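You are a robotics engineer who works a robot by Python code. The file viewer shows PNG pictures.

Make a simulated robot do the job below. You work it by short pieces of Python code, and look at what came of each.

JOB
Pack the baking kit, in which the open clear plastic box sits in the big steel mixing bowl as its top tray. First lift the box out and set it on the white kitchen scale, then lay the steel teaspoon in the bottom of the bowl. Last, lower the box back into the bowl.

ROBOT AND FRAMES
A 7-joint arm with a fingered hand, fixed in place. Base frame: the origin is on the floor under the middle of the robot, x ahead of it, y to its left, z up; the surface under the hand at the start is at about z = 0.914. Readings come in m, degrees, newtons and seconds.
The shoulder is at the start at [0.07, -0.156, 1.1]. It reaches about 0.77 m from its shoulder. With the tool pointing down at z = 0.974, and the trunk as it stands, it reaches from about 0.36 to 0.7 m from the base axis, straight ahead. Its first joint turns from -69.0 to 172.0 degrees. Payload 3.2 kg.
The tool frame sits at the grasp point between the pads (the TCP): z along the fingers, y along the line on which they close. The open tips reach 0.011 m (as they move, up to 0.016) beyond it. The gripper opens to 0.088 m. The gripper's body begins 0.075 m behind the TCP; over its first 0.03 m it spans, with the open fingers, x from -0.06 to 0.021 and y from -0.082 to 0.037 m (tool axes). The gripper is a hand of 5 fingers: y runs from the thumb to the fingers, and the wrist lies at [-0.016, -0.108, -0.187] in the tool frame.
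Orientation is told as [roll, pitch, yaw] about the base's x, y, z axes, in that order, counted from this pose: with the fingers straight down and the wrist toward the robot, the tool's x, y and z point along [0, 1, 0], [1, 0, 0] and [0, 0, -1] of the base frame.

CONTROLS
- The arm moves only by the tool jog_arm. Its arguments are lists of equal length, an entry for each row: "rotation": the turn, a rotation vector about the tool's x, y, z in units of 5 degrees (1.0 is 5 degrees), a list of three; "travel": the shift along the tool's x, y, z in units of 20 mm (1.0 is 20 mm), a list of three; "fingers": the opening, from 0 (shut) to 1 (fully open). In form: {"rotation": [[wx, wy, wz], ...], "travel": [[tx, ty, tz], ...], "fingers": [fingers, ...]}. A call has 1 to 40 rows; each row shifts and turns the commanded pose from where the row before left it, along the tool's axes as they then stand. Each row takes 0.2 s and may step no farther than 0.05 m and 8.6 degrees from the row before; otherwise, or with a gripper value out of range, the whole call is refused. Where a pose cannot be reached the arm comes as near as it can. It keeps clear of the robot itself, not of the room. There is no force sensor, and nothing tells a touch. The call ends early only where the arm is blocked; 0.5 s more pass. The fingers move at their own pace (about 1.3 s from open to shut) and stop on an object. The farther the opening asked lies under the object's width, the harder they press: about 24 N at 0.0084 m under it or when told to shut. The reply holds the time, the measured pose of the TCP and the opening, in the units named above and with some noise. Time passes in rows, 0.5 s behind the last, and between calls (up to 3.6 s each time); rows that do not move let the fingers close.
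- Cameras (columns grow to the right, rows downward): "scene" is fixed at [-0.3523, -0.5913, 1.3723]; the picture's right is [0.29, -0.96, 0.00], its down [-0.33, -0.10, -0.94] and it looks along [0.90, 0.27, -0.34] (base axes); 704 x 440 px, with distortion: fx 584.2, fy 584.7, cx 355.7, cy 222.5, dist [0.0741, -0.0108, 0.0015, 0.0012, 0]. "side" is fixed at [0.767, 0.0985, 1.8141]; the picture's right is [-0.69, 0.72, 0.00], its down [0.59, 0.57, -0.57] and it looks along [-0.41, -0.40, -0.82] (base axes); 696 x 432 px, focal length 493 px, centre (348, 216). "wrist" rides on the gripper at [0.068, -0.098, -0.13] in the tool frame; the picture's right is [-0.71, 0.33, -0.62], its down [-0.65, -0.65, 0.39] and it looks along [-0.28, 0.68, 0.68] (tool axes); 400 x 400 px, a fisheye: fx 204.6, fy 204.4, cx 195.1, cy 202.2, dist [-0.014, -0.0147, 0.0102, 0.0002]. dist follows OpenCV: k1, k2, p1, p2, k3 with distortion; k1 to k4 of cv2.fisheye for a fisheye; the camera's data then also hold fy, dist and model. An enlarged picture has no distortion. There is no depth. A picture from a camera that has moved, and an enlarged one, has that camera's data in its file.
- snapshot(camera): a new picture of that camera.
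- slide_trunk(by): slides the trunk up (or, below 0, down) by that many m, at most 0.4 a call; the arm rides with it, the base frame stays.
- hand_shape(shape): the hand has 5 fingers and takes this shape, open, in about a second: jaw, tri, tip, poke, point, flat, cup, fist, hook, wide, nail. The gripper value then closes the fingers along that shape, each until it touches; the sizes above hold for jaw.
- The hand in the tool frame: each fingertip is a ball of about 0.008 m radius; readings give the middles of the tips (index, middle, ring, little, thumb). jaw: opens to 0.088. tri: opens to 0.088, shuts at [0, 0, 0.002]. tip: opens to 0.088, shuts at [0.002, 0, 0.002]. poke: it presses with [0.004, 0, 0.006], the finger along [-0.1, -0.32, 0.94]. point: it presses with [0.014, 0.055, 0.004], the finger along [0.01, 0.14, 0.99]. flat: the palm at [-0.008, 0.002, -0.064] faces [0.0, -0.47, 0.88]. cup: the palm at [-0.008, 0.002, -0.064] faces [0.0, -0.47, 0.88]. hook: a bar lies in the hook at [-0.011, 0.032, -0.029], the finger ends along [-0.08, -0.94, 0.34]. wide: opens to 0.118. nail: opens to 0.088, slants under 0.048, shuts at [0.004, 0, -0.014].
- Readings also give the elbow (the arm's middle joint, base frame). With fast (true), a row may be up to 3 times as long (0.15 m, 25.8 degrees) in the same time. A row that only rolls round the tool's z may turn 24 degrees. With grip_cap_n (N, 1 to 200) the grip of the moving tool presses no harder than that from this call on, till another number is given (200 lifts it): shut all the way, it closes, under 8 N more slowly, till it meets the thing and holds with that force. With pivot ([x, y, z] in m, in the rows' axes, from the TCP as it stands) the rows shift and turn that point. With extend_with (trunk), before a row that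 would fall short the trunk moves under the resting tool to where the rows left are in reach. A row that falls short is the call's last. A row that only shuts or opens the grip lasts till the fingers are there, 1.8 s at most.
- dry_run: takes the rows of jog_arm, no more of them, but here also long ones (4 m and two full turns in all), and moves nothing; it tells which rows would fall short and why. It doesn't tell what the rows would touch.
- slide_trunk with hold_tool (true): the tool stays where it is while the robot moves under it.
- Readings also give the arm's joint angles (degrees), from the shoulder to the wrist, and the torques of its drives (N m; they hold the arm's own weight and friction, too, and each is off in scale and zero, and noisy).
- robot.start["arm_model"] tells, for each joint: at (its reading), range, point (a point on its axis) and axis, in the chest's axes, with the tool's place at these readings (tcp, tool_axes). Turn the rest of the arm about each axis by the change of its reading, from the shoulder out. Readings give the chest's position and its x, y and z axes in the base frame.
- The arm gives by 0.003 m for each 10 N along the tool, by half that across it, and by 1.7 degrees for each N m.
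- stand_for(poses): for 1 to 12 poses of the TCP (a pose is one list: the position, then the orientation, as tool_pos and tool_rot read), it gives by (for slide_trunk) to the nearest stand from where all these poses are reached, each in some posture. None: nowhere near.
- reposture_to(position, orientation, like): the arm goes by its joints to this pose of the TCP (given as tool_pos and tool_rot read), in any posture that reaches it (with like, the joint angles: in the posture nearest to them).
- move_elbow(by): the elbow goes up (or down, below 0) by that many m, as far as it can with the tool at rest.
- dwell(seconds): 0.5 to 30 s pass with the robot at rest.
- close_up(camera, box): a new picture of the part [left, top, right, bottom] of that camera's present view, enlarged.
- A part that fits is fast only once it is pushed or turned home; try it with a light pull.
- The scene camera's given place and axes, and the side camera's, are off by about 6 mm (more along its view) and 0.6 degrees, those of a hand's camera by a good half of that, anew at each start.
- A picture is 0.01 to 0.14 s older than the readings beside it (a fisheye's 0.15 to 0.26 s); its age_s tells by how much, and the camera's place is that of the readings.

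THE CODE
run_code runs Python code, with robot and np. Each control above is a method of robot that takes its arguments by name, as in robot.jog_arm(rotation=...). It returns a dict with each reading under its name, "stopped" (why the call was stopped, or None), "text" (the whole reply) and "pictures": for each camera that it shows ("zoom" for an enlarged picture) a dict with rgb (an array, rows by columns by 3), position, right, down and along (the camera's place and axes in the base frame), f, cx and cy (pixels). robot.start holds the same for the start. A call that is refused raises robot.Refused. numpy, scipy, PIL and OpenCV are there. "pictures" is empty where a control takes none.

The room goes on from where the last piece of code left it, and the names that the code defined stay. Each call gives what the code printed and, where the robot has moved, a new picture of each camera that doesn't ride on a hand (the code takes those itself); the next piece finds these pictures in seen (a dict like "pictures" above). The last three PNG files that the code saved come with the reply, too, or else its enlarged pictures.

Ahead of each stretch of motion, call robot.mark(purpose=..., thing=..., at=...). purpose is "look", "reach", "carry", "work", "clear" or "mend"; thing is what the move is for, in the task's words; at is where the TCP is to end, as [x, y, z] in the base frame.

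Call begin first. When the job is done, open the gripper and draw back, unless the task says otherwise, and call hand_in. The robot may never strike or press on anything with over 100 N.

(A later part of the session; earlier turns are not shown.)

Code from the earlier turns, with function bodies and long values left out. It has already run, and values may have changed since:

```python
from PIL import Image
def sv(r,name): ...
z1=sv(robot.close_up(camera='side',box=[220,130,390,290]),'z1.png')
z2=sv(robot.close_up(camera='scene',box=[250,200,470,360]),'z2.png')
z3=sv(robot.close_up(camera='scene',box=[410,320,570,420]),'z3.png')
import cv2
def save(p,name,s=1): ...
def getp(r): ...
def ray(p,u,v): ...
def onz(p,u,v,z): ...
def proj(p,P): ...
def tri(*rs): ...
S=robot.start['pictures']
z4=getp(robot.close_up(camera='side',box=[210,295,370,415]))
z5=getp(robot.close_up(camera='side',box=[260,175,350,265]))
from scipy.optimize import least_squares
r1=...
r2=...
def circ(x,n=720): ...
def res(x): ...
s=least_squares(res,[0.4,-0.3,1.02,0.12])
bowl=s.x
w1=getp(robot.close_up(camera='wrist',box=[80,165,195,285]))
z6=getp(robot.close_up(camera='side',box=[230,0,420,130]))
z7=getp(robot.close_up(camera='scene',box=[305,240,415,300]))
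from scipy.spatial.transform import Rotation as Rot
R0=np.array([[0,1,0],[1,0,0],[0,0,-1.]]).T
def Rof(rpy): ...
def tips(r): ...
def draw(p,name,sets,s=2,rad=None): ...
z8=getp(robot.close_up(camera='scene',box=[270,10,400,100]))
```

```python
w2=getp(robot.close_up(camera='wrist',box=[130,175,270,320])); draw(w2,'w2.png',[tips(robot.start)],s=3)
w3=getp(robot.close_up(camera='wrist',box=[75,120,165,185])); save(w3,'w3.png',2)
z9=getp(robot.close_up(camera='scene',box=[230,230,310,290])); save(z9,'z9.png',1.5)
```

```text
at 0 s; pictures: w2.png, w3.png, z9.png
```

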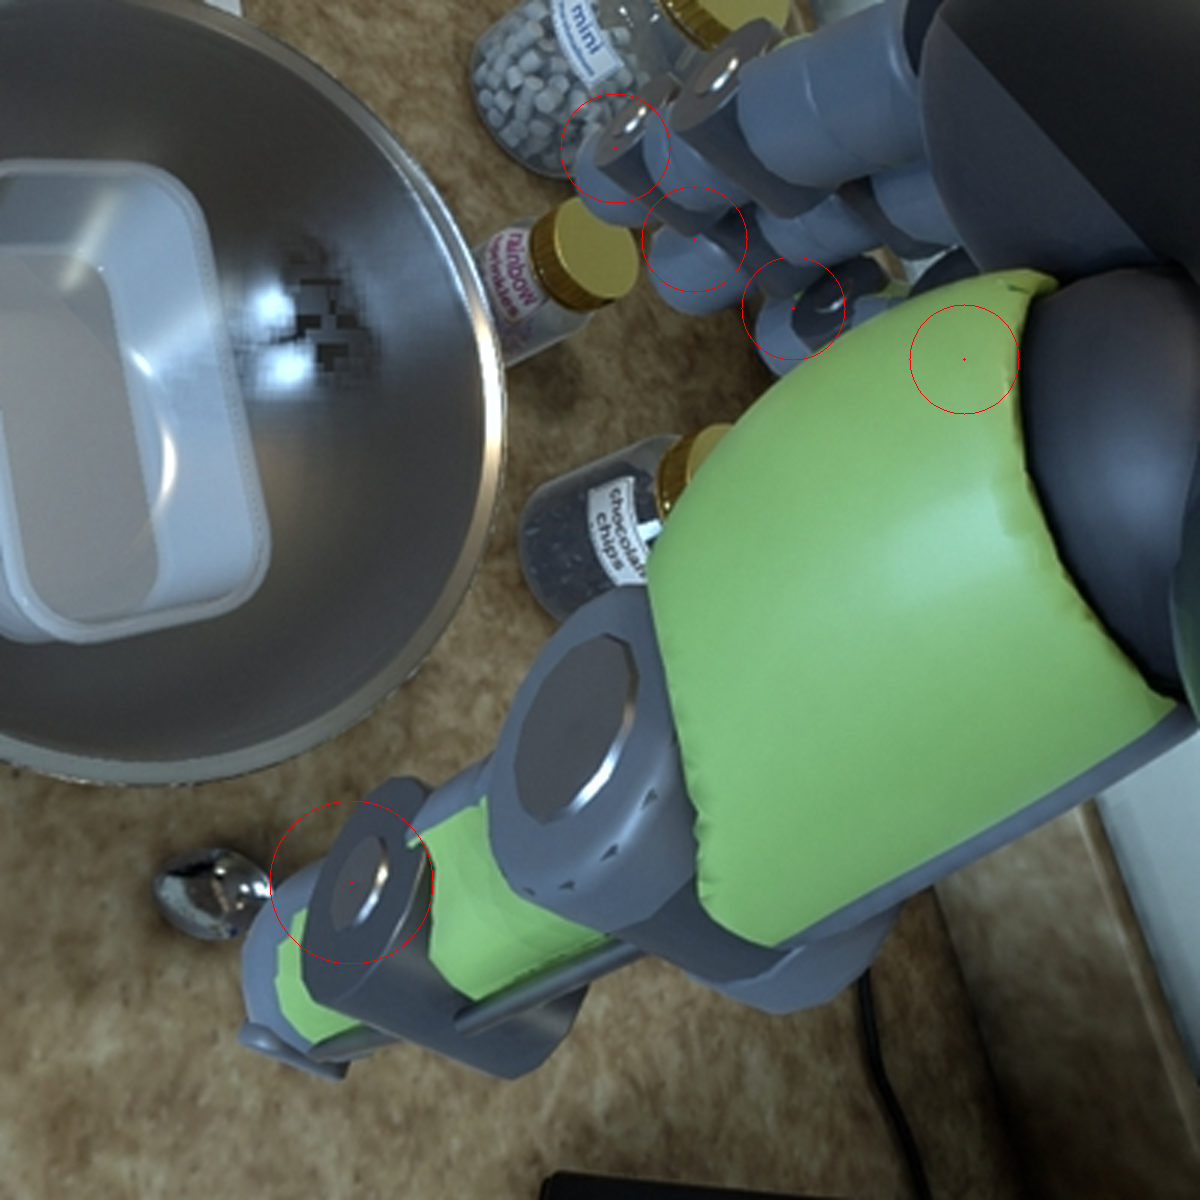

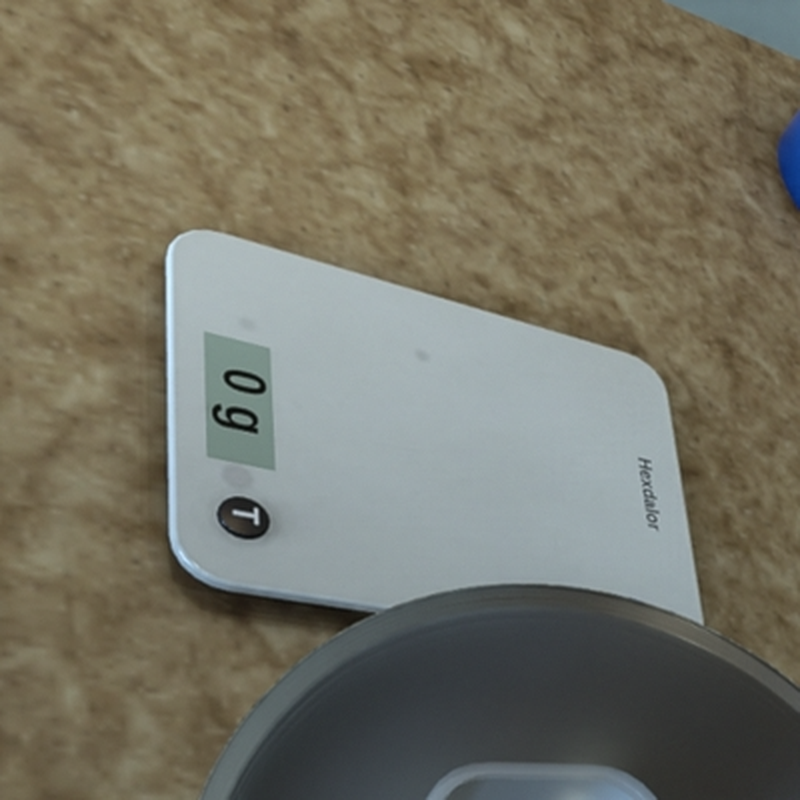

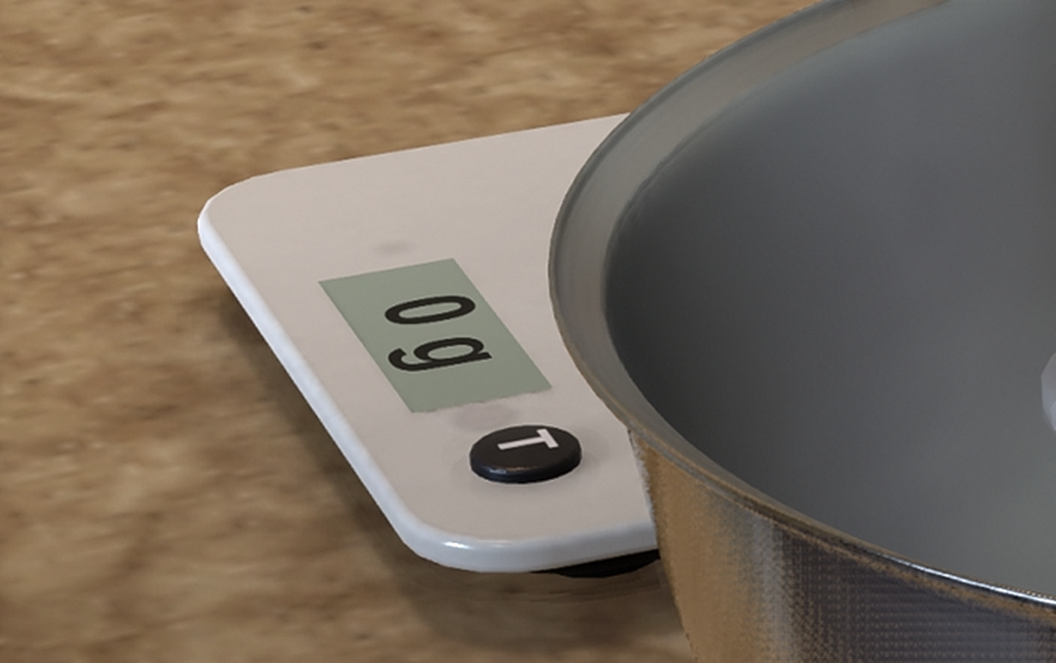

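```python
def corr(p,c):
    # c: [dpos(3) in camera axes, drot(3) in camera axes]
    A=np.stack([p['right'],p['down'],p['along']],1)
    U,_,Vt=np.linalg.svd(A); A=U@Vt
    B=A@Rot.from_rotvec(c[3:6]).as_matrix()
    q=dict(p); q['position']=np.array(p['position'])+A@c[:3]; q['right'],q['down'],q['along']=B.T
    return q
def px(u,v,s): return ((u+.5)/s-.5,(v+.5)/s-.5)
T0=tips(robot.start)
known=[('scene',z8,px(*a,2),T0[i],0.0012) for i,a in enumerate([(655,553),(812,596),(957,560),(1097,394),(412,685)])]
known+=[('side',z6,px(*a,2),T0[i],0.0012) for i,a in enumerate([(776,464),(711,455),(660,403),(619,291),(1031,276)])]
known+=[('wrist',w2,px(*a,3),T0[i],0.0012) for i,a in [(0,(625,176)),(1,(699,264)),(2,(804,333)),(4,(326,948))]]
pts={'dA':[('side',z4,px(731,408,1.5)),('scene',z9,px(454,259,1.5)),('wrist',w3,px(270,348,2))],
     'dB':[('side',z4,px(802,411,1.5)),('scene',z9,px(319,281,1.5)),('wrist',w3,px(204,331,2))],
     'dC':[('side',z4,px(812,239,1.5)),('scene',z9,px(412,411,1.5)),('wrist',w3,px(207,456,2))],
     'dD':[('side',z4,px(743,236,1.5)),('scene',z9,px(552,389,1.5)),('wrist',w3,px(275,470,2))],
     'spot':[('side',z4,px(538,452,1.5)),('wrist',w3,px(422,355,2))],
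     'send':[('side',z1,(198,91)),('scene',z3,(535,210))]}
rimobs=[('side',z1,a) for a in r1]+[('scene',z2,a) for a in r2]+[('wrist',w1,px(*a,2)) for a in [(107,350),(130,230),(200,130),(300,70),(390,58),(500,75),(620,140),(715,255),(753,410),(725,540),(650,640),(550,692),(460,703),(350,685),(240,622),(150,510)]]
boxobs=[('side',z5,px(*a,2)) for a in [(620,96),(700,94),(780,94),(850,115),(890,200),(889,400),(887,600),(865,685),(780,722),(660,725),(560,725),(480,700),(446,620),(461,400),(476,200),(510,128)]]
boxobs+=[('scene',z7,px(*a,2)) for a in [(150,370),(200,315),(300,282),(450,252),(600,221),(700,222),(800,255),(1000,392),(1200,533),(1290,598)]]
boxobs+=[('wrist',w1,px(*a,2)) for a in [(350,206),(400,205),(450,206),(495,222),(515,265),(540,380),(564,500),(552,552),(500,574),(440,588),(395,585),(310,255),(320,222)]]
def sdrr(P,b):
    c,s=np.cos(b[3]),np.sin(b[3]); d=P[:2]-b[:2]; q=np.abs([c*d[0]+s*d[1],-s*d[0]+c*d[1]])-np.array([b[4]/2-b[6],b[5]/2-b[6]])
    return np.linalg.norm(np.maximum(q,0))+min(max(q),0)-b[6]
def rr(b,n=8):
    out=[]
    for k,(sx,sy) in enumerate([(1,1),(-1,1),(-1,-1),(1,-1)]):
        for t in np.linspace(0,np.pi/2,n)+k*np.pi/2:
            out.append([sx*(b[4]/2-b[6])+b[6]*np.cos(t),sy*(b[5]/2-b[6])+b[6]*np.sin(t)])
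    out=np.array(out); out=np.concatenate([np.linspace(out[i],out[(i+1)%len(out)],max(2,int(np.linalg.norm(out[i]-out[(i+1)%len(out)])/0.003)),endpoint=False) for i in range(len(out))])
    c,s=np.cos(b[3]),np.sin(b[3]); return np.stack([b[0]+c*out[:,0]-s*out[:,1],b[1]+s*out[:,0]+c*out[:,1],np.full(len(out),b[2])],1)
names=list(pts)
def perp(o,d,X):
    v=X-o; return v-d*(v@d)
def unpack(x): return {'scene':x[0:6],'side':x[6:12],'wrist':x[12:18]},x[18:22],x[22:29],x[29:].reshape(-1,3)
def res(x):
    C,bw,bx,P=unpack(x); out=[]
    for k,sp,sr in (('scene',.004,.006),('side',.004,.006),('wrist',.0025,.004)):
        out+=list(C[k][:3]/sp)+list(C[k][3:]/sr)
    for k,p,uv,X,sg in known: out+=list(perp(*ray(corr(p,C[k]),*uv),X)/sg)
    for n,X in zip(names,P):
        for k,p,uv in pts[n]: out+=list(perp(*ray(corr(p,C[k]),*uv),X)/(0.0006 if n!='send' else 0.0015))
    for k,p,uv in rimobs:
        X=onz(corr(p,C[k]),*uv,bw[2]); out.append((np.hypot(*(X[:2]-bw[:2]))-bw[3])/0.002)
    for k,p,uv in boxobs:
        X=onz(corr(p,C[k]),*uv,bx[2]); out.append(sdrr(X,bx)/0.001)
    return np.array(out)
x0=np.r_[np.zeros(18),bowl,[0.417,-0.365,0.995,0.78,0.16,0.09,0.02],np.concatenate([tri(*[ray(p,*uv) for k,p,uv in pts[n]])[0] for n in names])]
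s=least_squares(res,x0,x_scale=0.001); C,bw,bx,P=unpack(s.x)
np.set_printoptions(precision=4,suppress=True,linewidth=150)
print(C,bw,bx,np.degrees(bx[3]),dict(zip(names,P)),sep='\n'); print(np.round(s.fun,1))
draw(corr(w1,C['wrist']),'a.png',[rr(bx),circ(bw,200)]); draw(corr(z1,C['side']),'b.png',[rr(bx),circ(bw,200)]); draw(corr(z2,C['scene']),'c.png',[rr(bx),circ(bw,200)])
```

```text
{'scene': array([ 0.0004, -0.0007, -0.0036, -0.0018,  0.0003,  0.0058]), 'side': array([-0.0002,  0.0022,  0.0008,  0.0112,  0.0025, -0.0019]), 'wrist': array([ 0.0003, -0.0029,  0.0069,  0.0029, -0.0034, -0.0004])}
[ 0.4095 -0.3693  1.0391  0.1292]
[ 0.4098 -0.3691  0.9969  0.7873  0.1631  0.0904  0.0247]
45.10995992417067
{'dA': array([ 0.582 , -0.1242,  0.9318]), 'dB': array([ 0.5663, -0.1062,  0.9321]), 'dC': array([ 0.5213, -0.1452,  0.9322]), 'dD': array([ 0.537 , -0.1632,  0.9317]), 'spot': array([ 0.636 , -0.1595,  0.9313]), 'send': array([ 0.3581, -0.6213,  0.9174])}
[ 0.1 -0.2 -0.9 -0.3  0.1  1.  -0.1  0.5  0.2  1.9  0.4 -0.3  0.1 -1.1  2.8  0.7 -0.9 -0.1 -0.2  0.5 -0.2  0.2 -0.6  0.   0.1 -0.5 -0.1 -0.   0.1
 -0.1  0.1  0.1  1.1  0.6  0.5 -1.  -0.1 -0.3  0.4 -0.   0.1 -0.1  0.5  0.7 -1.2 -0.1 -0.   0.1  0.2  0.8 -0.2  0.  -0.2  0.2 -0.2 -0.2 -0.1  0.1
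 -1.1  0.6  0.2 -0.2  0.  -0.   0.1  0.  -0.1  0.1 -0.1  0.   0.1 -0.   0.  -0.   0.1 -0.  -0.1 -0.1 -0.   0.1 -0.   0.1 -0.1  0.1 -0.  -0.1 -0.
  0.   0.2 -0.1  0.2 -0.1  0.2 -0.2 -0.1 -0.2 -0.1  0.2 -0.   0.1 -0.2  0.   0.1 -0.2  0.1 -0.1  0.2 -0.1  0.2  1.3  0.8  0.3 -0.2 -1.4 -1.9 -1.9
  0.2  0.3  0.1 -0.  -0.7 -2.1 -1.6 -0.9  0.2  1.4 -0.  -0.2 -0.8 -0.1 -0.6 -0.6 -0.3  0.3 -0.   0.3  0.1  0.  -0.1 -0.1  0.5  0.5  0.5  0.9  0.3
  0.4  1.1  1.6  0.7  0.   0.2  0.1 -0.   0.4  0.6  0.4  0.   0.3 -0.1 -0.5  0.   0.1 -0.1  1.4  0.4  0.4  0.   0.1 -0.2 -0.1 -0.2 -0.5 -1.  -0.7
  0.6 -0.1  0.5  0.7 -0.3  0.2  0.3  0.  -0.9 -0.8 -0.9  0.3 -0.1  0.2 -0.5  0.1  0.2  0.5 -0.4  0.6  0.1]
at 0 s; pictures: a.png, b.png, c.png
```

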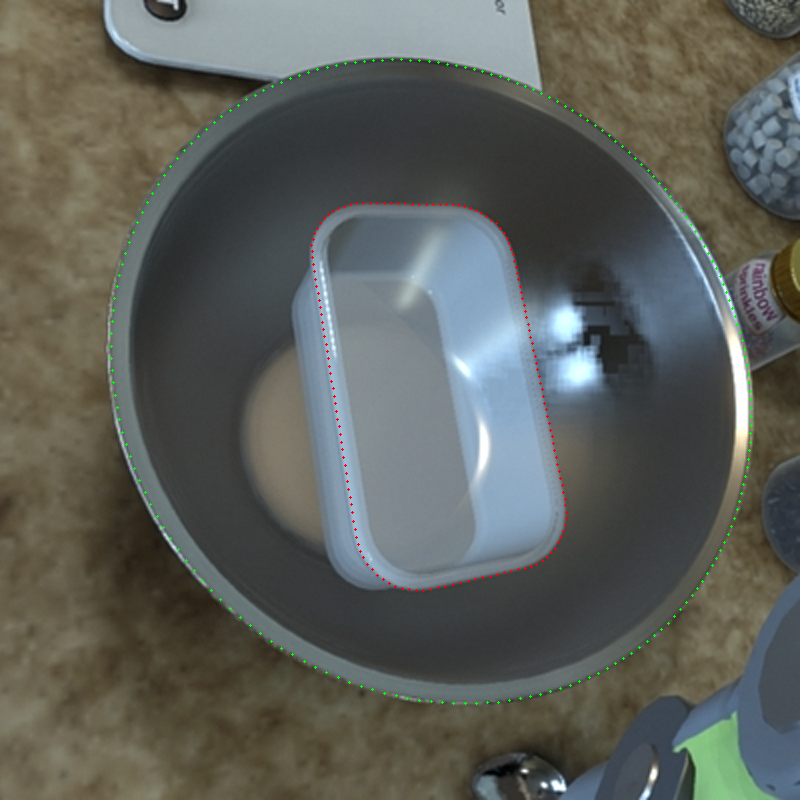

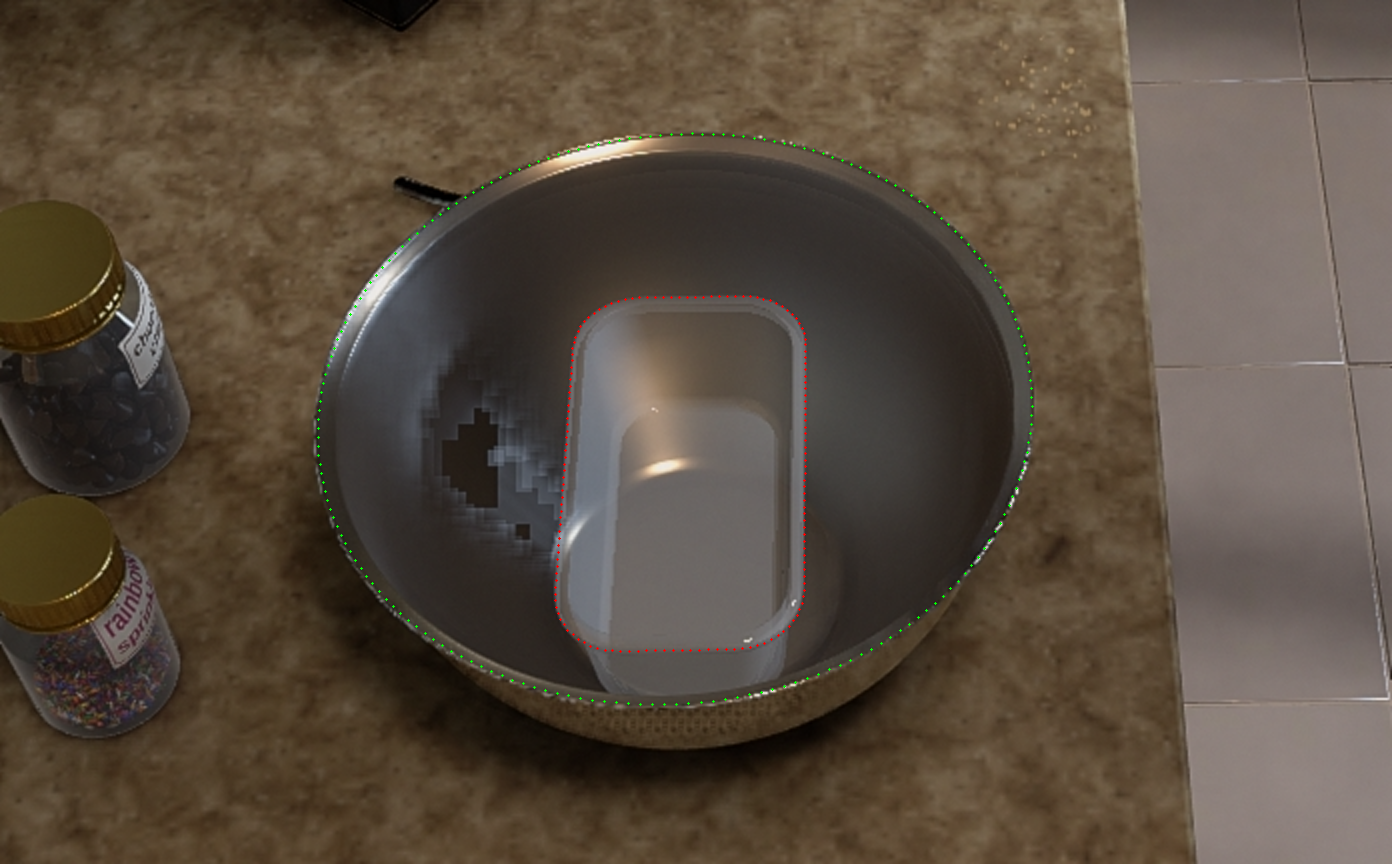

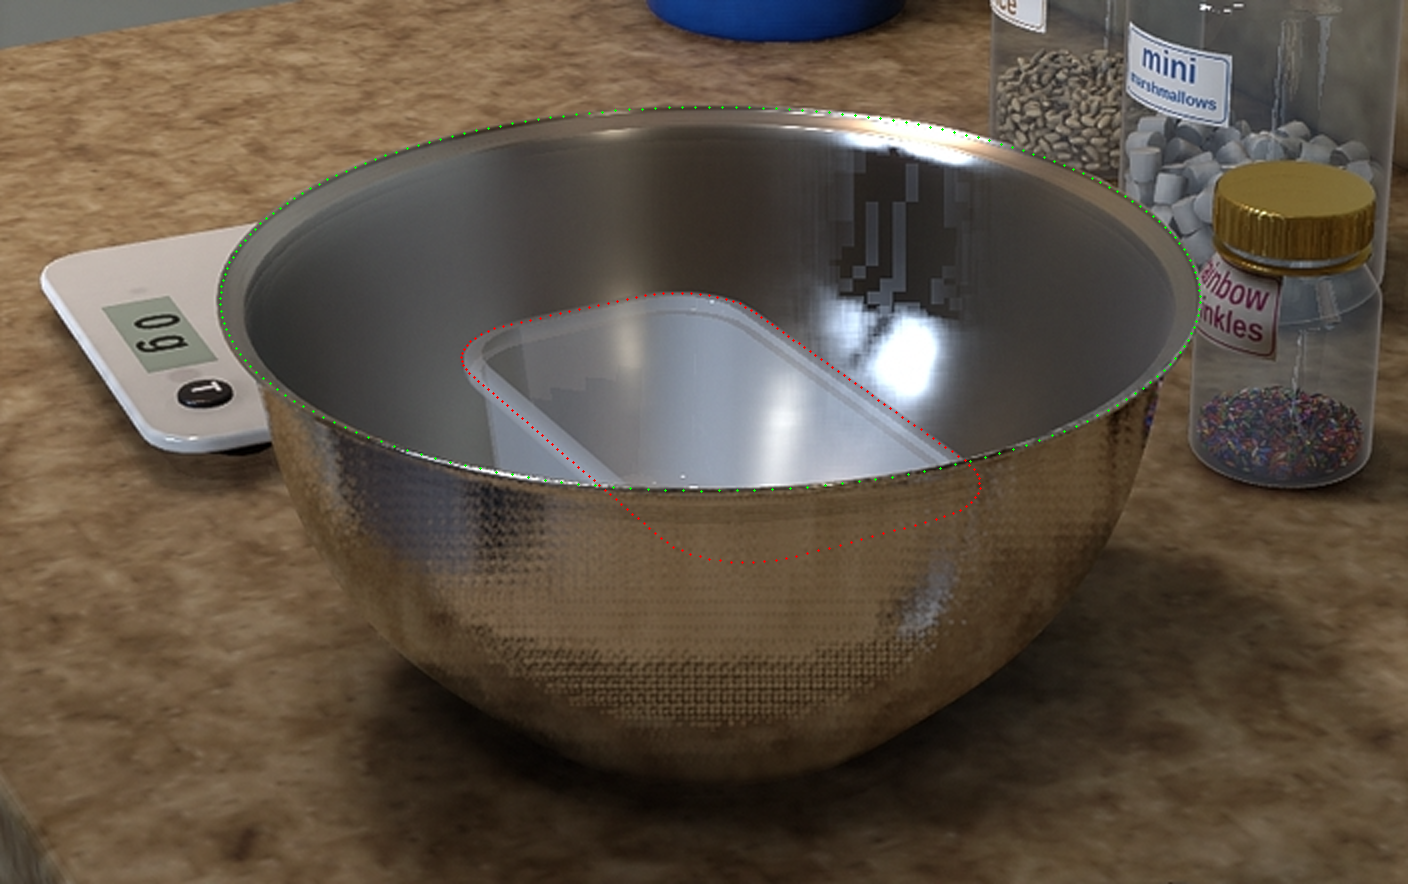

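```python
cs=lambda p:corr(p,C['scene']); cd=lambda p:corr(p,C['side']); cw=lambda p:corr(p,C['wrist'])
fl=[(cd(z5),px(*a,2)) for a in [(650,288),(720,290),(800,300),(835,340),(836,500),(833,620),(547,620),(555,450),(563,350),(590,305)]]+[(cw(w1),px(*a,2)) for a in [(340,272),(390,273),(425,283),(440,320),(460,420),(476,510),(468,555)]]
def rf(x):
    b=np.r_[bx[:2],x[0],bx[3],x[1:]]
    return [sdrr(onz(p,*uv,x[0]),b) for p,uv in fl]
s2=least_squares(rf,[0.94,0.14,0.07,0.018],x_scale=0.001); print('floor',s2.x,np.round(s2.fun,4))
# bowl silhouette
sil=[(268,400),(280,460),(310,540),(360,615),(420,672),(500,722),(600,768),(700,782),(800,776),(900,728),(1000,660),(1080,575),(1130,480),(1160,390)]
for z in np.arange(0.915,1.035,0.01):
    d=[]
    for a in sil:
        X=onz(cs(z2),*px(*a,2),z); d.append(np.hypot(*(X[:2]-bw[:2])))
    print(round(z,3),round(min(d),4))
print('flat bottom', [np.round(np.hypot(*(onz(cw(w1),*px(*a,2),0.917)[:2]-bw[:2])),4) for a in [(242,440),(260,370),(270,515),(360,322),(485,440)]],
  [np.round(np.hypot(*(onz(cd(z5),*px(*a,2),0.917)[:2]-bw[:2])),4) for a in [(640,400),(480,510),(955,590)]])
sc=[onz(cd(z4),*px(*a,1.5),0.932) for a in [(550,80),(845,330),(490,560),(200,300)]]; print('scale edges',sc,np.mean(sc,0))
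print('T',onz(cd(z4),*px(782,168,1.5),0.935))
# jug
jb=[onz(cd(z6),*px(*a,2),0.914) for a in [(632,615),(920,615),(775,705)]]; print('jug base',jb)
for z in (1.08,1.1,1.12,1.14): print(z,[onz(cd(z6),*px(*a,2),z) for a in [(565,250),(975,250)]],[onz(cs(S['scene']),*a,z) for a in [(485,420),(505,369),(600,379),(700,425)]])
print('toaster',[onz(cd(S['side']),*a,0.914) for a in [(251,135),(291,98)]],tri(ray(cd(z6),*px(125,530,2)),ray(cs(S['scene']),606,268)))
print('cabinet',tri(ray(cd(S['side']),157,154),ray(cw(S['wrist']),*px(800,173,3))))
print('spoon',[onz(cs(z3),*a) for a in [(84,208,0.922),(160,208,0.922),(240,194,0.923),(300,198,0.923),(400,209,0.92),(536,211,0.918)]])
print('spoon bowl',tri(ray(cs(z3),160,208),ray(cw(w2),*px(213,893,3))))
print('jars',[onz(cd(S['side']),*a,z) for a,z in [((183,180),1.02),((186,233),1.0),((117,273),1.06),((84,358),1.03)]])
print(tri(ray(cd(S['side']),183,179),ray(cs(S['scene']),527,245)),tri(ray(cd(S['side']),185,232),ray(cs(S['scene']),467,235)),tri(ray(cd(S['side']),117,271),ray(cs(S['scene']),463,178)))
```

```text
floor [0.942  0.1398 0.063  0.019 ] [-0.0004 -0.0013 -0.0013 -0.0004  0.0001 -0.0002 -0.0003  0.     -0.0004  0.0001  0.0015  0.0003  0.0014  0.0001  0.0007  0.0002 -0.    ]
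0.915 0.0526
0.925 0.0656
0.935 0.0767
0.945 0.0869
0.955 0.0951
0.965 0.1029
0.975 0.1079
0.985 0.1134
0.995 0.1151
1.005 0.1187
1.015 0.1187
1.025 0.1226
flat bottom [np.float64(0.0562), np.float64(0.0569), np.float64(0.0571), np.float64(0.0554), np.float64(0.0566)] [np.float64(0.0577), np.float64(0.057), np.float64(0.0574)]
scale edges [array([ 0.5437, -0.2542,  0.932 ]), array([ 0.5365, -0.115 ,  0.932 ]), array([ 0.6702, -0.1449,  0.932 ]), array([ 0.6811, -0.2801,  0.932 ])] [ 0.6079 -0.1986  0.932 ]
T [ 0.5108 -0.1701  0.935 ]
jug base [array([ 0.0661, -0.6952,  0.914 ]), array([-0.0161, -0.6103,  0.914 ]), array([ 0.0638, -0.6151,  0.914 ])]
1.08 [array([ 0.0725, -0.7122,  1.08  ]), array([-0.0333, -0.6031,  1.08  ])] [array([ 0.0241, -0.5789,  1.08  ]), array([ 0.0958, -0.5897,  1.08  ]), array([ 0.1048, -0.6651,  1.08  ]), array([ 0.0668, -0.7286,  1.08  ])]
1.1 [array([ 0.0915, -0.6901,  1.1   ]), array([-0.0114, -0.584 ,  1.1   ])] [array([-0.0017, -0.5798,  1.1   ]), array([ 0.0652, -0.5899,  1.1   ]), array([ 0.0735, -0.6602,  1.1   ]), array([ 0.0381, -0.7194,  1.1   ])]
1.12 [array([ 0.1105, -0.6679,  1.12  ]), array([ 0.0105, -0.5648,  1.12  ])] [array([-0.0275, -0.5808,  1.12  ]), array([ 0.0345, -0.5901,  1.12  ]), array([ 0.0422, -0.6553,  1.12  ]), array([ 0.0094, -0.7101,  1.12  ])]
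1.14 [array([ 0.1295, -0.6457,  1.14  ]), array([ 0.0324, -0.5456,  1.14  ])] [array([-0.0533, -0.5817,  1.14  ]), array([ 0.0039, -0.5903,  1.14  ]), array([ 0.011 , -0.6503,  1.14  ]), array([-0.0193, -0.7009,  1.14  ])]
toaster [array([ 0.2917, -0.6959,  0.914 ]), array([ 0.1273, -0.7262,  0.914 ])] (array([ 0.2982, -0.6846,  1.0982]), [0.0002, 0.0002])
cabinet (array([ 0.6485, -0.2993,  1.4211]), [0.0014, 0.0014])
spoon [array([ 0.3145, -0.4909,  0.922 ]), array([ 0.3209, -0.5129,  0.922 ]), array([ 0.3336, -0.5353,  0.923 ]), array([ 0.3365, -0.553 ,  0.923 ]), array([ 0.3436, -0.5823,  0.92  ]), array([ 0.3572, -0.6219,  0.918 ])]
spoon bowl (array([ 0.3171, -0.5132,  0.9244]), [0.0002, 0.0002])
jars [array([ 0.53  , -0.6026,  1.02  ]), array([ 0.5994, -0.503 ,  1.    ]), array([ 0.7435, -0.4753,  1.06  ]), array([ 0.8624, -0.398 ,  1.03  ])]
(array([ 0.5297, -0.6022,  1.0241]), [0.0007, 0.0007]) (array([ 0.6002, -0.504 ,  1.0036]), [0.0003, 0.0003]) (array([ 0.7417, -0.4762,  1.0643]), [0.0006, 0.0006])
at 0 s; pictures: none, as the robot has not moved
```

```python
from scipy.spatial.transform import Slerp
from scipy.interpolate import PchipInterpolator
cur={'p':np.array(robot.start['tool_pos']),'R':Rof([0,0,0]),'g':1.0}
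def Ry(yaw,tilt=0):
    # tilt: about the tool's x; positive brings the wrist above the TCP
    return Rof([0,0,yaw])@Rot.from_rotvec([np.radians(tilt),0,0]).as_matrix()
def rows_from(poses,p=None,R=None):
    p=cur['p'] if p is None else p; R=cur['R'] if R is None else R
    rot=[];tr=[];fg=[]
    for P,Q,g in poses:
        tr.append((R.T@(np.array(P)-p)/0.02).tolist()); rot.append((Rot.from_matrix(R.T@Q).as_rotvec(degrees=True)/5).tolist()); fg.append(float(g))
        p,R=np.array(P),Q
    return dict(rotation=rot,travel=tr,fingers=fg)
def path(wps,v=0.03,w=6.0,v0=0.008,v1=0.005,acc=0.009,blend=0.03):
    # wps: (pos,R,g); corners are rounded; v in m a row, w in degrees a row
    W=[(cur['p'],cur['R'],cur['g'])]+[(np.array(a,float),b,c) for a,b,c in wps]
    L=[max(np.linalg.norm(b[0]-a[0]),np.degrees(Rot.from_matrix(a[1].T@b[1]).magnitude())*v/w,1e-4) for a,b in zip(W,W[1:])]
    sk=np.r_[0,np.cumsum(L)]
    X=np.array([np.r_[a[0],Rot.from_matrix(W[0][1].T@a[1]).as_rotvec(),a[2]] for a in W])
    def lin(s): return np.array([np.interp(s,sk,X[:,i]) for i in range(7)])
    def at(s):
        h=min(blend,s,sk[-1]-s)
        return np.mean([lin(s+t) for t in np.linspace(-h,h,21)],0)
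    n=1
    while True:
        st=np.array([min(v,v0+acc*i,v1+acc*(n-1-i)) for i in range(n)])
        if st.sum()>=sk[-1]: break
        n+=1
    ss=np.cumsum(st)*sk[-1]/st.sum(); out=[]
    for s_ in ss:
        x=at(min(s_,sk[-1])); out.append((x[:3],W[0][1]@Rot.from_rotvec(x[3:6]).as_matrix(),float(np.clip(x[6],0,1))))
    return out
last=robot.start
def show(r):
    print({k:r[k] for k in ('t','stopped','tool_pos','tool_rot','gripper_width','joint angles','elbow','trunk travel left (down, up)')}); print('tips',r['fingertips'])
def go(poses,**kw):
    global last
    r=robot.jog_arm(**rows_from(poses),**kw); last=r
    cur['p'],cur['R'],cur['g']=np.array(poses[-1][0]),poses[-1][1],poses[-1][2]
    show(r); print('err',np.array(r['tool_pos'])-cur['p'],Rot.from_matrix(cur['R'].T@Rof(r['tool_rot'])).as_rotvec(degrees=True))
    return r
def dry(poses):
    r=robot.dry_run(**rows_from(poses)); print(r['text']); return r
print('wrist with tilt +20', Ry(0,20)@np.array([-0.016,-0.108,-0.187]))
B=np.array([0.4098,-0.3691]); SC=np.array([0.615,-0.207])
Rb=Ry(-44.9)
seq=[([*B,1.08],Rb,1),([*B,0.98],Rb,1),([*B,1.11],Rb,1),([*SC,1.11],Rb,1),([*SC,0.975],Rb,1),([*SC,1.1],Rb,1),([0.34,-0.55,1.1],Ry(17),1),([0.337,-0.553,0.925],Ry(17),1),([0.337,-0.553,1.09],Ry(17),1),([*B,1.09],Ry(17),1),([*B,0.94],Ry(17),1),([*B,1.1],Ry(17),1),([*SC,1.1],Rb,1)]
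r=dry(seq); print(r.keys())
```

```text
wrist with tilt +20 [-0.0375 -0.016   0.2127]
would fall short: row 1, 2, 4, 5, 6, 7, 13 (row 1: the arm would meet the robot's body; short by 0.212 m and 35.0 degrees; another posture of the arm reaches the last pose; with extend_with the robot looks for a place from which the rows are in reach)
fingertips at the last pose, as now bent (base frame): [[0.656, -0.235, 1.101], [0.644, -0.25, 1.097], [0.631, -0.262, 1.101], [0.615, -0.272, 1.12], [0.578, -0.169, 1.098]]
dict_keys(['stopped', 'text', 'would fall short', 'fingertips at the last pose, as now bent (base frame)', 'pictures'])
at 0 s; pictures: scene, side
```

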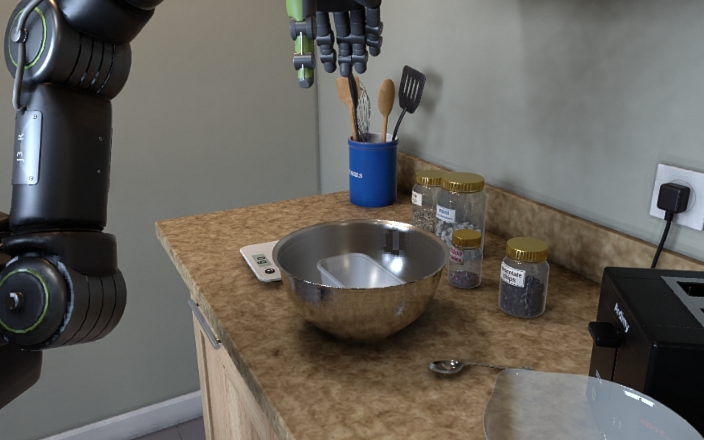

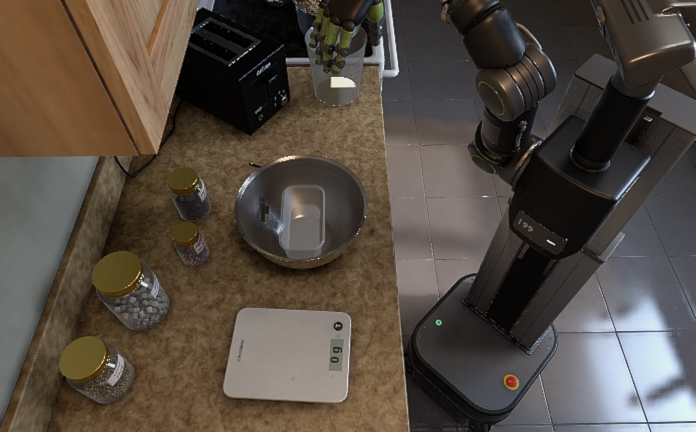

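```python
AM=robot.start['arm_model']
q0=np.array(AM['at']); PT=np.array(AM['point']); AX=np.array(AM['axis']); AX/=np.linalg.norm(AX,axis=1)[:,None]; RG=np.array(AM['range'])
TA=np.array(AM['tool_axes']).T; U,_,Vt=np.linalg.svd(TA); TA=U@Vt
CH=np.array(robot.start['chest position'])
def fk(q,dz=0,full=False):
    R=np.eye(3); t=np.zeros(3); P=[];A=[]
    for i in range(7):
        P.append(R@PT[i]+t); A.append(R@AX[i])
        Ri=Rot.from_rotvec(AX[i]*np.radians(q[i]-q0[i])).as_matrix()
        t=R@(PT[i]-Ri@PT[i])+t; R=R@Ri
    off=CH+[0,-0.002,dz]
    p=R@np.array(AM['tcp'])+t+off
    return (p,R@TA,np.array(P)+off,np.array(A)) if full else (p,R@TA)
def ik(p,R,qi,dz=0,wreg=0.0):
    def f(q):
        a,b=fk(q,dz); return np.r_[(a-p)*100,Rot.from_matrix(b.T@R).as_rotvec()*20,wreg*(q-qi)]
    s=least_squares(f,np.clip(qi,RG[:,0]+1e-3,RG[:,1]-1e-3),bounds=(RG[:,0],RG[:,1]),max_nfev=80)
    return s.x,np.linalg.norm(s.fun[:6])
print(fk(q0,full=True))
rng=np.random.default_rng(0)
def sols(p,R,n=30,dz=0):
    out=[]
    for _ in range(n):
        q,e=ik(np.array(p),R,rng.uniform(RG[:,0],RG[:,1]),dz)
        if e<0.02: out.append(q)
    out.sort(key=lambda q:(np.sign(q[5]),q[0]))
    for q in out: print(np.round(q),fk(q,dz,True)[2][3],'margin',round(min((q-RG[:,0]).min(),(RG[:,1]-q).min())))
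    return out
print('box'); a=sols([*B,0.98],Rb)
print('scale'); a=sols([*SC,0.975],Rb)
print('spoon'); a=sols([0.337,-0.553,0.925],Ry(17))
```

```text
(array([ 0.2632, -0.3687,  1.3073]), array([[-0.0002,  1.    , -0.0006],
       [ 1.    ,  0.0002, -0.0018],
       [-0.0018, -0.0006, -1.    ]]), array([[ 0.0697, -0.0911,  1.0993],
       [ 0.0697, -0.1567,  1.0994],
       [ 0.1   , -0.1408,  1.1656],
       [ 0.1661, -0.1301,  1.3286],
       [ 0.171 , -0.2039,  1.397 ],
       [ 0.1556, -0.3846,  1.4942],
       [ 0.1887, -0.3847,  1.4502]]), array([[ 0.    , -1.    ,  0.0013],
       [ 0.9095, -0.0006, -0.4156],
       [ 0.4061,  0.2137,  0.8885],
       [ 0.8997, -0.2635, -0.3479],
       [-0.0747, -0.8784,  0.4721],
       [ 0.7744,  0.2472,  0.5824],
       [ 0.6013, -0.0013, -0.799 ]]))
box
[ -63.   77. -101.  127. -120.  -91.   65.] [ 0.0481 -0.4053  1.0823] margin 3
[  -8.   64. -147.  127. -134. -106.   54.] [ 0.0799 -0.3872  1.003 ] margin 0
[  38.  116.  147.  127. -105.  -71.   74.] [ 0.0305 -0.387   1.1884] margin 0
[  38.  116.  147.  127. -105.  -71.   74.] [ 0.0305 -0.387   1.1884] margin 0
[  38.  116.  147.  127. -105.  -71.   74.] [ 0.0305 -0.3872  1.1879] margin 0
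[  38.  116.  147.  127. -105.  -71.   74.] [ 0.0305 -0.3873  1.1879] margin 0
[  61.  106.  130.  127. -111.  -81.   70.] [ 0.0352 -0.4011  1.1398] margin 17
[  78.  104.  114.  127. -114.  -85.   69.] [ 0.0392 -0.4042  1.1179] margin 17
[  80.  103.  112.  127. -115.  -85.   68.] [ 0.0397 -0.4044  1.1155] margin 17
[ 124.  103.   73.  127. -121.  -93.   65.] [ 0.05   -0.4049  1.0763] margin 17
[ 167.  113.   36.  127. -132. -103.   57.] [ 0.0737 -0.3922  1.0153] margin 3
[170.  -8. -34. 127.  14. -13.   3.] [ 0.1366 -0.1371  1.3396] margin 0
[170.  -8. -34. 127.  12. -13.   5.] [ 0.1358 -0.1382  1.3399] margin 0
[170.  -8. -34. 127.  12. -13.   5.] [ 0.1357 -0.1384  1.3399] margin 0
[  53.  108.  136.  127.   70.   78. -109.] [ 0.0335 -0.3985  1.1517] margin 11
[  53.  108.  135.  127.   70.   78. -109.] [ 0.0335 -0.3986  1.1515] margin 12
[  85.  103.  108.  127.   64.   86. -112.] [ 0.0407 -0.4048  1.1107] margin 17
[  96.  102.   98.  127.   63.   88. -113.] [ 0.0431 -0.4053  1.1009] margin 17
[  98.  102.   96.  127.   63.   88. -113.] [ 0.0436 -0.4054  1.0989] margin 17
[ 157.  109.   44.  127.   52.  100. -120.] [ 0.0643 -0.3986  1.0362] margin 13
[ 157.  -23.  -44.  127. -116.   24.  143.] [ 0.1795 -0.0774  1.3096] margin 0
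[ 157.  -23.  -44.  127. -116.   24.  143.] [ 0.1793 -0.0777  1.3099] margin 0
[ 166.  112.   37.  127.   49.  103. -123.] [ 0.0721 -0.3933  1.0186] margin 4
scale
[ -65.  141. -116.   79. -106.  -80.   85.] [ 0.2639 -0.2932  1.178 ] margin 1
[ -63.  142. -119.   79. -104.  -78.   85.] [ 0.2631 -0.2909  1.1837] margin 3
[ -62.  142. -120.   79. -103.  -78.   85.] [ 0.2627 -0.2899  1.1862] margin 4
[  80.   39.  116.   79. -139.  -99.   72.] [ 0.278  -0.2929  1.075 ] margin 16
[122.  36.  54.  79. -99. -75.  86.] [ 0.261  -0.2842  1.1978] margin 40
[128.  31.  43.  79. -91. -69.  86.] [ 0.2574 -0.2692  1.2204] margin 42
[138. -22. -22.  79.   5. -37.  46.] [ 0.2465 -0.0742  1.2558] margin 1
[138. -22. -21.  79.   5. -37.  46.] [ 0.2465 -0.0747  1.2561] margin 1
[139.  15.  19.  79. -67. -54.  83.] [ 0.2498 -0.2132  1.2634] margin 31
[140.  12.  15.  79. -62. -51.  81.] [ 0.2487 -0.1996  1.2687] margin 30
[141.  -6.  -4.  79. -30. -40.  67.] [ 0.2456 -0.1309  1.2752] margin 17
[  78.   38.  119.   79.   39.  100. -108.] [ 0.2786 -0.2911  1.0701] margin 15
[  85.   41.  108.   79.   47.   97. -105.] [ 0.2759 -0.2979  1.0911] margin 18
[  99.   42.   88.   79.   59.   90. -100.] [ 0.2707 -0.3022  1.1305] margin 25
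[115.  39.  64.  79.  74.  80. -95.] [ 0.264  -0.2934  1.1776] margin 35
[136.  20.  25.  79. 105.  58. -95.] [ 0.2516 -0.231   1.2541] margin 34
[ 141.    6.    9.   79.  127.   47. -102.] [ 0.2473 -0.179   1.2741] margin 29
spoon
[ -60.   69. -104.   74.  -74.  -79.  -54.] [ 0.0173 -0.3983  1.0614] margin 6
[ -38.   66. -114.   74.  -86.  -86.  -53.] [ 0.0302 -0.3942  1.0317] margin 28
[ -37.   66. -114.   74.  -87.  -86.  -53.] [ 0.0316 -0.3937  1.0292] margin 29
[ -34.   65. -115.   74.  -88.  -87.  -53.] [ 0.0338 -0.393   1.0257] margin 28
[ -14.  134.  121.   74.   33.  -60. -103.] [ 0.1219 -0.3532  1.2449] margin 13
[ -11.   59. -122.   74. -104.  -98.  -54.] [ 0.0644 -0.3823  0.9916] margin 17
[ 10. 124. 123.  74.   1. -56. -87.] [ 0.064  -0.376   1.2194] margin 23
[  20.   47. -121.   74. -135. -114.  -63.] [ 0.1362 -0.3557  0.9633] margin 1
[ 77. 111.  99.  74. -53. -67. -60.] [ 0.011  -0.399   1.1183] margin 36
[127. 112.  73.  74. -78. -81. -54.] [ 0.0205 -0.3973  1.0522] margin 34
[ 133.   34.  -70.   74.   74.  -79. -118.] [ 0.216  -0.318   1.2223] margin 36
[ 148.   39.  -64.   74.   56.  -69. -113.] [ 0.1726 -0.334   1.2427] margin 22
[ 155.   42.  -62.   74.   47.  -65. -110.] [ 0.1531 -0.3413  1.246 ] margin 15
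[ 167.   47.  -59.   74.   31.  -60. -102.] [ 0.1178 -0.3548  1.2442] margin 3
[ -52.   68. -108.   74.  101.   81.  126.] [ 0.0213 -0.397   1.05  ] margin 14
[  -6.  130.  122.   74. -159.   58.   83.] [ 0.0983 -0.3624  1.2387] margin 5
[  -2.  129.  123.   74. -163.   57.   85.] [ 0.0908 -0.3653  1.2356] margin 1
[ 54. 113. 110.  74. 140.  62. 114.] [ 0.017  -0.3958  1.15  ] margin 24
[ 60. 112. 108.  74. 136.  64. 116.] [ 0.0146 -0.397   1.1411] margin 28
[ 77. 111.  99.  74. 127.  67. 120.] [ 0.0109 -0.399   1.1179] margin 36
[ 91. 110.  92.  74. 120.  71. 122.] [ 0.0106 -0.3997  1.0994] margin 37
[ 91.  28. -92.  74. -57. 108.  67.] [ 0.2756 -0.2985  1.1042] margin 7
[101.  28. -86.  74. -69. 102.  63.] [ 0.2718 -0.2991  1.137 ] margin 13
[ 139.   36.  -67.   74. -113.   74.   64.] [ 0.1982 -0.3244  1.2331] margin 31
[ 148.   39.  -64.   74. -124.   69.   67.] [ 0.1725 -0.334   1.2427] margin 22
[ 162.   45.  -60.   74. -142.   62.   74.] [ 0.1324 -0.3491  1.2462] margin 8
[ 162.   45.  -60.   74. -142.   61.   74.] [ 0.1316 -0.3495  1.2462] margin 8
at 0 s; pictures: none, as the robot has not moved
```

```python
def rodr(a,t):
    K=np.array([[0,-a[2],a[1]],[a[2],0,-a[0]],[-a[1],a[0],0]]); return np.eye(3)+np.sin(t)*K+(1-np.cos(t))*K@K
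TCP0=np.array(AM['tcp'])
def fk(q,dz=0,full=False):
    R=np.eye(3); t=np.zeros(3); P=[];A=[]
    for i in range(7):
        P.append(R@PT[i]+t); A.append(R@AX[i])
        Ri=rodr(AX[i],np.radians(q[i]-q0[i]))
        t=R@(PT[i]-Ri@PT[i])+t; R=R@Ri
    off=CH+[0,-0.002,dz]
    p=R@TCP0+t+off
    return (p,R@TA,np.array(P)+off,np.array(A)) if full else (p,R@TA)
def jac(q,dz=0):
    p,R,P,A=fk(q,dz,True); return p,R,np.r_[np.cross(A,p-P).T,A.T]
def polish(q,p,R,dz,n=8):
    for _ in range(n):
        a,b,J=jac(q,dz); e=np.r_[p-a,Rot.from_matrix(R@b.T).as_rotvec()]
        if np.linalg.norm(e)<1e-5: break
        d=np.degrees(J.T@np.linalg.solve(J@J.T+1e-5*np.eye(6),e)); q=q+d*min(1,20/np.abs(d).max())
    return q,np.linalg.norm(e)
def manifold(q,p,R,dz,step=12):
    q,e=polish(np.array(q,float),np.array(p),R,dz,60); out=[q]
    for sg in (1,-1):
        qq=q.copy(); prev=None
        for i in range(60):
            J=jac(qq,dz)[2]; n=np.linalg.svd(J)[2][-1]
            if prev is None: n=n*sg*np.sign(n[0] if abs(n[0])>1e-6 else 1)
            elif n@prev<0: n=-n
            prev=n; qq,e=polish(qq+n*step,np.array(p),R,dz)
            if min((qq-RG[:,0]).min(),(RG[:,1]-qq).min())<-8: break
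            out=out+[qq] if sg>0 else [qq]+out
    return out
def pm(M,dz,k=2):
    for q in M[::k]: print('  ',np.round(q).astype(int),fk(q,dz,True)[2][3].round(3),round(min((q-RG[:,0]).min(),(RG[:,1]-q).min())))
print('start'); pm(manifold(q0,*fk(q0),0,5),0)
for dz in (0.115,):
  for z in (1.10,0.98):
    for ty in (0,15,-15):
        R=Rb@Rot.from_rotvec([0,np.radians(ty),0]).as_matrix()
        print('dz',dz,'z',z,'ty',ty,'wrist',np.array([*B,z])+R@np.array([-0.016,-0.108,-0.187])); pm(manifold([150,-15,-50,120,-116,40,130],[*B,z],R,dz),dz)
```

```text
start
   [ 146   -9 -117   78 -105  122  101] [ 0.197 -0.143  1.314] -7
   [ 151  -11 -112   78 -110  119  103] [ 0.182 -0.136  1.322] -4
   [ 155  -12 -106   78 -115  115  104] [ 0.166 -0.13   1.329] 0
   [ 160  -13 -100   78 -120  111  106] [ 0.149 -0.126  1.334] 4
   [ 165  -14  -93   78 -125  108  108] [ 0.132 -0.124  1.339] 5
   [ 170  -14  -87   78 -130  105  111] [ 0.115 -0.124  1.343] 0
   [ 175  -13  -81   78 -135  102  114] [ 0.097 -0.126  1.346] -5
dz 0.115 z 1.1 ty 0 wrist [ 0.322  -0.3042  1.287 ]
   [ 152  -28  -49  127 -109   30  140] [ 0.192 -0.058  1.409] -5
   [ 161  -20  -42  127 -124   22  149] [ 0.168 -0.087  1.433] 3
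   [ 166  -15  -38  127 -142   17  162] [ 0.151 -0.111  1.446] 4
   [ 169  -10  -35  127 -159   15  177] [ 0.139 -0.129  1.453] -5
dz 0.115 z 1.1 ty 15 wrist [ 0.2882 -0.3381  1.2765]
   [136 -30 -66 129 -81  54 125] [ 0.236 -0.054  1.37 ] -7
   [150 -23 -55 129 -89  42 123] [ 0.202 -0.081  1.413] 0
   [162 -14 -47 129 -99  29 125] [ 0.162 -0.118  1.443] 8
   [ 171   -5  -42  129 -113   19  132] [ 0.128 -0.155  1.458] -1
   [ 177    1  -40  129 -130   13  145] [ 0.106 -0.18   1.461] -7
dz 0.115 z 1.1 ty -15 wrist [ 0.3566 -0.2695  1.2848]
   [ 141  -40  -53  123 -121   33  154] [ 0.212 -0.014  1.363] -17
dz 0.115 z 0.98 ty 0 wrist [ 0.322  -0.3042  1.167 ]
   [123 -30 -51 128 -61  35 111] [ 0.268 -0.05   1.324] -7
   [135 -21 -42 128 -59  24  99] [ 0.255 -0.087  1.367] 2
   [142 -12 -36 128 -50  16  83] [ 0.239 -0.122  1.395] 11
   [146  -6 -34 128 -38  12  65] [ 0.227 -0.146  1.408] 16
   [149  -2 -32 128 -23  10  47] [ 0.219 -0.163  1.415] 16
   [151   1 -31 128  -7   9  29] [ 0.212 -0.176  1.419] 16
   [152   4 -30 128   8   9  11] [ 0.205 -0.188  1.422] 16
   [154   7 -29 128  24  10  -7] [ 0.198 -0.202  1.424] 16
   [157  12 -28 128  39  12 -25] [ 0.188 -0.219  1.426] 13
   [160  18 -27 128  51  17 -43] [ 0.172 -0.247  1.424] 10
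   [166  29 -25 128  59  26 -59] [ 0.145 -0.288  1.413] 4
   [174  43 -26 128  61  37 -72] [ 0.112 -0.336  1.384] -4
dz 0.115 z 0.98 ty 15 wrist [ 0.2882 -0.3381  1.1565]
   [108 -29 -64 129 -48  60 113] [ 0.292 -0.058  1.273] -6
   [122 -21 -54 129 -51  51 103] [ 0.282 -0.088  1.328] 2
   [135 -11 -46 129 -52  40  92] [ 0.26  -0.129  1.374] 12
   [145   0 -41 129 -50  30  78] [ 0.23  -0.175  1.406] 15
   [153  10 -38 129 -42  22  61] [ 0.2   -0.215  1.42 ] 15
   [158  17 -36 129 -31  18  43] [ 0.177 -0.245  1.423] 12
   [163  22 -36 129 -17  15  24] [ 0.158 -0.266  1.421] 7
   [166  27 -36 129  -3  15   6] [ 0.143 -0.283  1.417] 4
   [170  31 -36 129  12  15 -12] [ 0.128 -0.299  1.411] 0
   [174  36 -37 129  26  17 -30] [ 0.111 -0.317  1.402] -4
dz 0.115 z 0.98 ty -15 wrist [ 0.3566 -0.2695  1.1648]
   [133 -27 -38 124 -91  10 130] [ 0.251 -0.057  1.355] -4
   [ 139  -20  -33  124 -104    3  138] [ 0.245 -0.084  1.377] 3
   [ 140  -19  -32  124 -121    2  154] [ 0.243 -0.091  1.382] 4
   [ 140  -18  -31  124 -139    1  170] [ 0.242 -0.093  1.384] 2
at 0 s; pictures: none, as the robot has not moved
```

```python
nw=np.array([0.7071,-0.7071,0])
def sim(qe,dz=0,verbose=False):
    p0=fk(q0,dz)[0]; p1=fk(qe,dz)[0]; dev=0; zmin=9; cab=-9; tl=0; prev=p0
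    for t in np.linspace(0,1,21):
        q=q0+(qe-q0)*t; p,R,P,A=fk(q,dz,True)
        u=np.clip((p-p0)@(p1-p0)/np.sum((p1-p0)**2),0,1); dev=max(dev,np.linalg.norm(p-p0-u*(p1-p0))); zmin=min(zmin,p[2]); tl+=np.linalg.norm(p-prev); prev=p
        for X in (p,P[5]):
            if X[2]>1.33: cab=max(cab,X@nw)
        if verbose: print(round(t,2),'tcp',p.round(3),'wrist',P[5].round(3),'elbow',P[3].round(3),'dir',R[:,2].round(2))
    return dict(dev=round(dev,3),zmin=round(zmin,3),cab=round(cab,3),len=round(tl,3))
for z in (1.12,1.2):
    for seed in ([100,103,95,127,-115,-85,68],[100,103,95,127,63,88,-113],[-60,77,-101,127,-120,-91,65],[-60,77,-101,127,60,91,-115]):
        M=manifold(seed,[*B,z],Rb,0)
        print('z',z,seed)
        for q in M[::3]:
            m=min((q-RG[:,0]).min(),(RG[:,1]-q).min())
            if m>0: print('  ',np.round(q).astype(int),fk(q,0,True)[2][3].round(3),round(m),sim(q))
```

```text
z 1.12 [100, 103, 95, 127, -115, -85, 68]
   [  93   87  127  112 -111 -111   56] [ 0.105 -0.404  1.119] 4 {'dev': np.float64(0.413), 'zmin': np.float64(0.785), 'cab': np.float64(0.524), 'len': np.float64(1.244)}
   [ 118   87  102  112 -110 -110   57] [ 0.101 -0.404  1.123] 5 {'dev': np.float64(0.343), 'zmin': np.float64(0.837), 'cab': np.float64(0.508), 'len': np.float64(1.093)}
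   [ 143   87   76  112 -109 -109   57] [ 0.098 -0.404  1.127] 6 {'dev': np.float64(0.277), 'zmin': np.float64(0.897), 'cab': np.float64(0.53), 'len': np.float64(0.947)}
   [ 168   87   50  112 -108 -108   58] [ 0.095 -0.403  1.131] 2 {'dev': np.float64(0.229), 'zmin': np.float64(0.953), 'cab': np.float64(0.507), 'len': np.float64(0.822)}
z 1.12 [100, 103, 95, 127, 63, 88, -113]
   [  93   87  127  112   69  111 -124] [ 0.105 -0.404  1.119] 4 {'dev': np.float64(0.192), 'zmin': np.float64(1.038), 'cab': np.float64(0.524), 'len': np.float64(0.725)}
   [ 118   87  101  112   70  110 -123] [ 0.101 -0.404  1.123] 5 {'dev': np.float64(0.169), 'zmin': np.float64(1.072), 'cab': np.float64(0.508), 'len': np.float64(0.666)}
   [ 144   87   76  112   71  109 -123] [ 0.098 -0.404  1.127] 6 {'dev': np.float64(0.172), 'zmin': np.float64(1.095), 'cab': np.float64(0.53), 'len': np.float64(0.645)}
   [ 169   87   50  112   72  108 -122] [ 0.095 -0.403  1.131] 1 {'dev': np.float64(0.192), 'zmin': np.float64(1.104), 'cab': np.float64(0.506), 'len': np.float64(0.67)}
z 1.12 [-60, 77, -101, 127, -120, -91, 65]
   [ -43   93  -98  112 -109 -109   57] [ 0.099 -0.404  1.126] 6 {'dev': np.float64(0.463), 'zmin': np.float64(1.066), 'cab': np.float64(0.582), 'len': np.float64(1.618)}
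   [ -18   93 -124  112 -108 -108   57] [ 0.096 -0.404  1.13 ] 7 {'dev': np.float64(0.431), 'zmin': np.float64(1.12), 'cab': np.float64(0.586), 'len': np.float64(1.571)}
z 1.12 [-60, 77, -101, 127, 60, 91, -115]
   [ -43   93  -98  112   71  109 -123] [ 0.099 -0.404  1.126] 6 {'dev': np.float64(0.415), 'zmin': np.float64(0.964), 'cab': np.float64(0.53), 'len': np.float64(1.275)}
   [ -18   93 -124  112   72  108 -123] [ 0.096 -0.404  1.13 ] 7 {'dev': np.float64(0.357), 'zmin': np.float64(1.054), 'cab': np.float64(0.505), 'len': np.float64(1.061)}
z 1.2 [100, 103, 95, 127, -115, -85, 68]
   [ 162   74   63   97 -102 -112   53] [ 0.111 -0.388  1.185] 3 {'dev': np.float64(0.264), 'zmin': np.float64(1.035), 'cab': np.float64(0.513), 'len': np.float64(0.809)}
z 1.2 [100, 103, 95, 127, 63, 88, -113]
   [ 162   74   63   97   78  112 -127] [ 0.111 -0.388  1.185] 3 {'dev': np.float64(0.184), 'zmin': np.float64(1.184), 'cab': np.float64(0.663), 'len': np.float64(0.708)}
z 1.2 [-60, 77, -101, 127, -120, -91, 65]
   [ -23  106 -111   97 -103 -113   52] [ 0.115 -0.389  1.181] 2 {'dev': np.float64(0.469), 'zmin': np.float64(1.099), 'cab': np.float64(0.582), 'len': np.float64(1.591)}
   [  -2  110 -137   97  -96 -106   53] [ 0.093 -0.383  1.203] 9 {'dev': np.float64(0.454), 'zmin': np.float64(1.146), 'cab': np.float64(0.567), 'len': np.float64(1.612)}
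z 1.2 [-60, 77, -101, 127, 60, 91, -115]
   [ -23  106 -111   97   77  113 -128] [ 0.115 -0.389  1.181] 2 {'dev': np.float64(0.407), 'zmin': np.float64(1.019), 'cab': np.float64(0.52), 'len': np.float64(1.183)}
   [  -2  110 -137   97   84  106 -127] [ 0.093 -0.383  1.203] 9 {'dev': np.float64(0.366), 'zmin': np.float64(1.106), 'cab': np.float64(0.512), 'len': np.float64(1.044)}
at 0 s; pictures: none, as the robot has not moved
```

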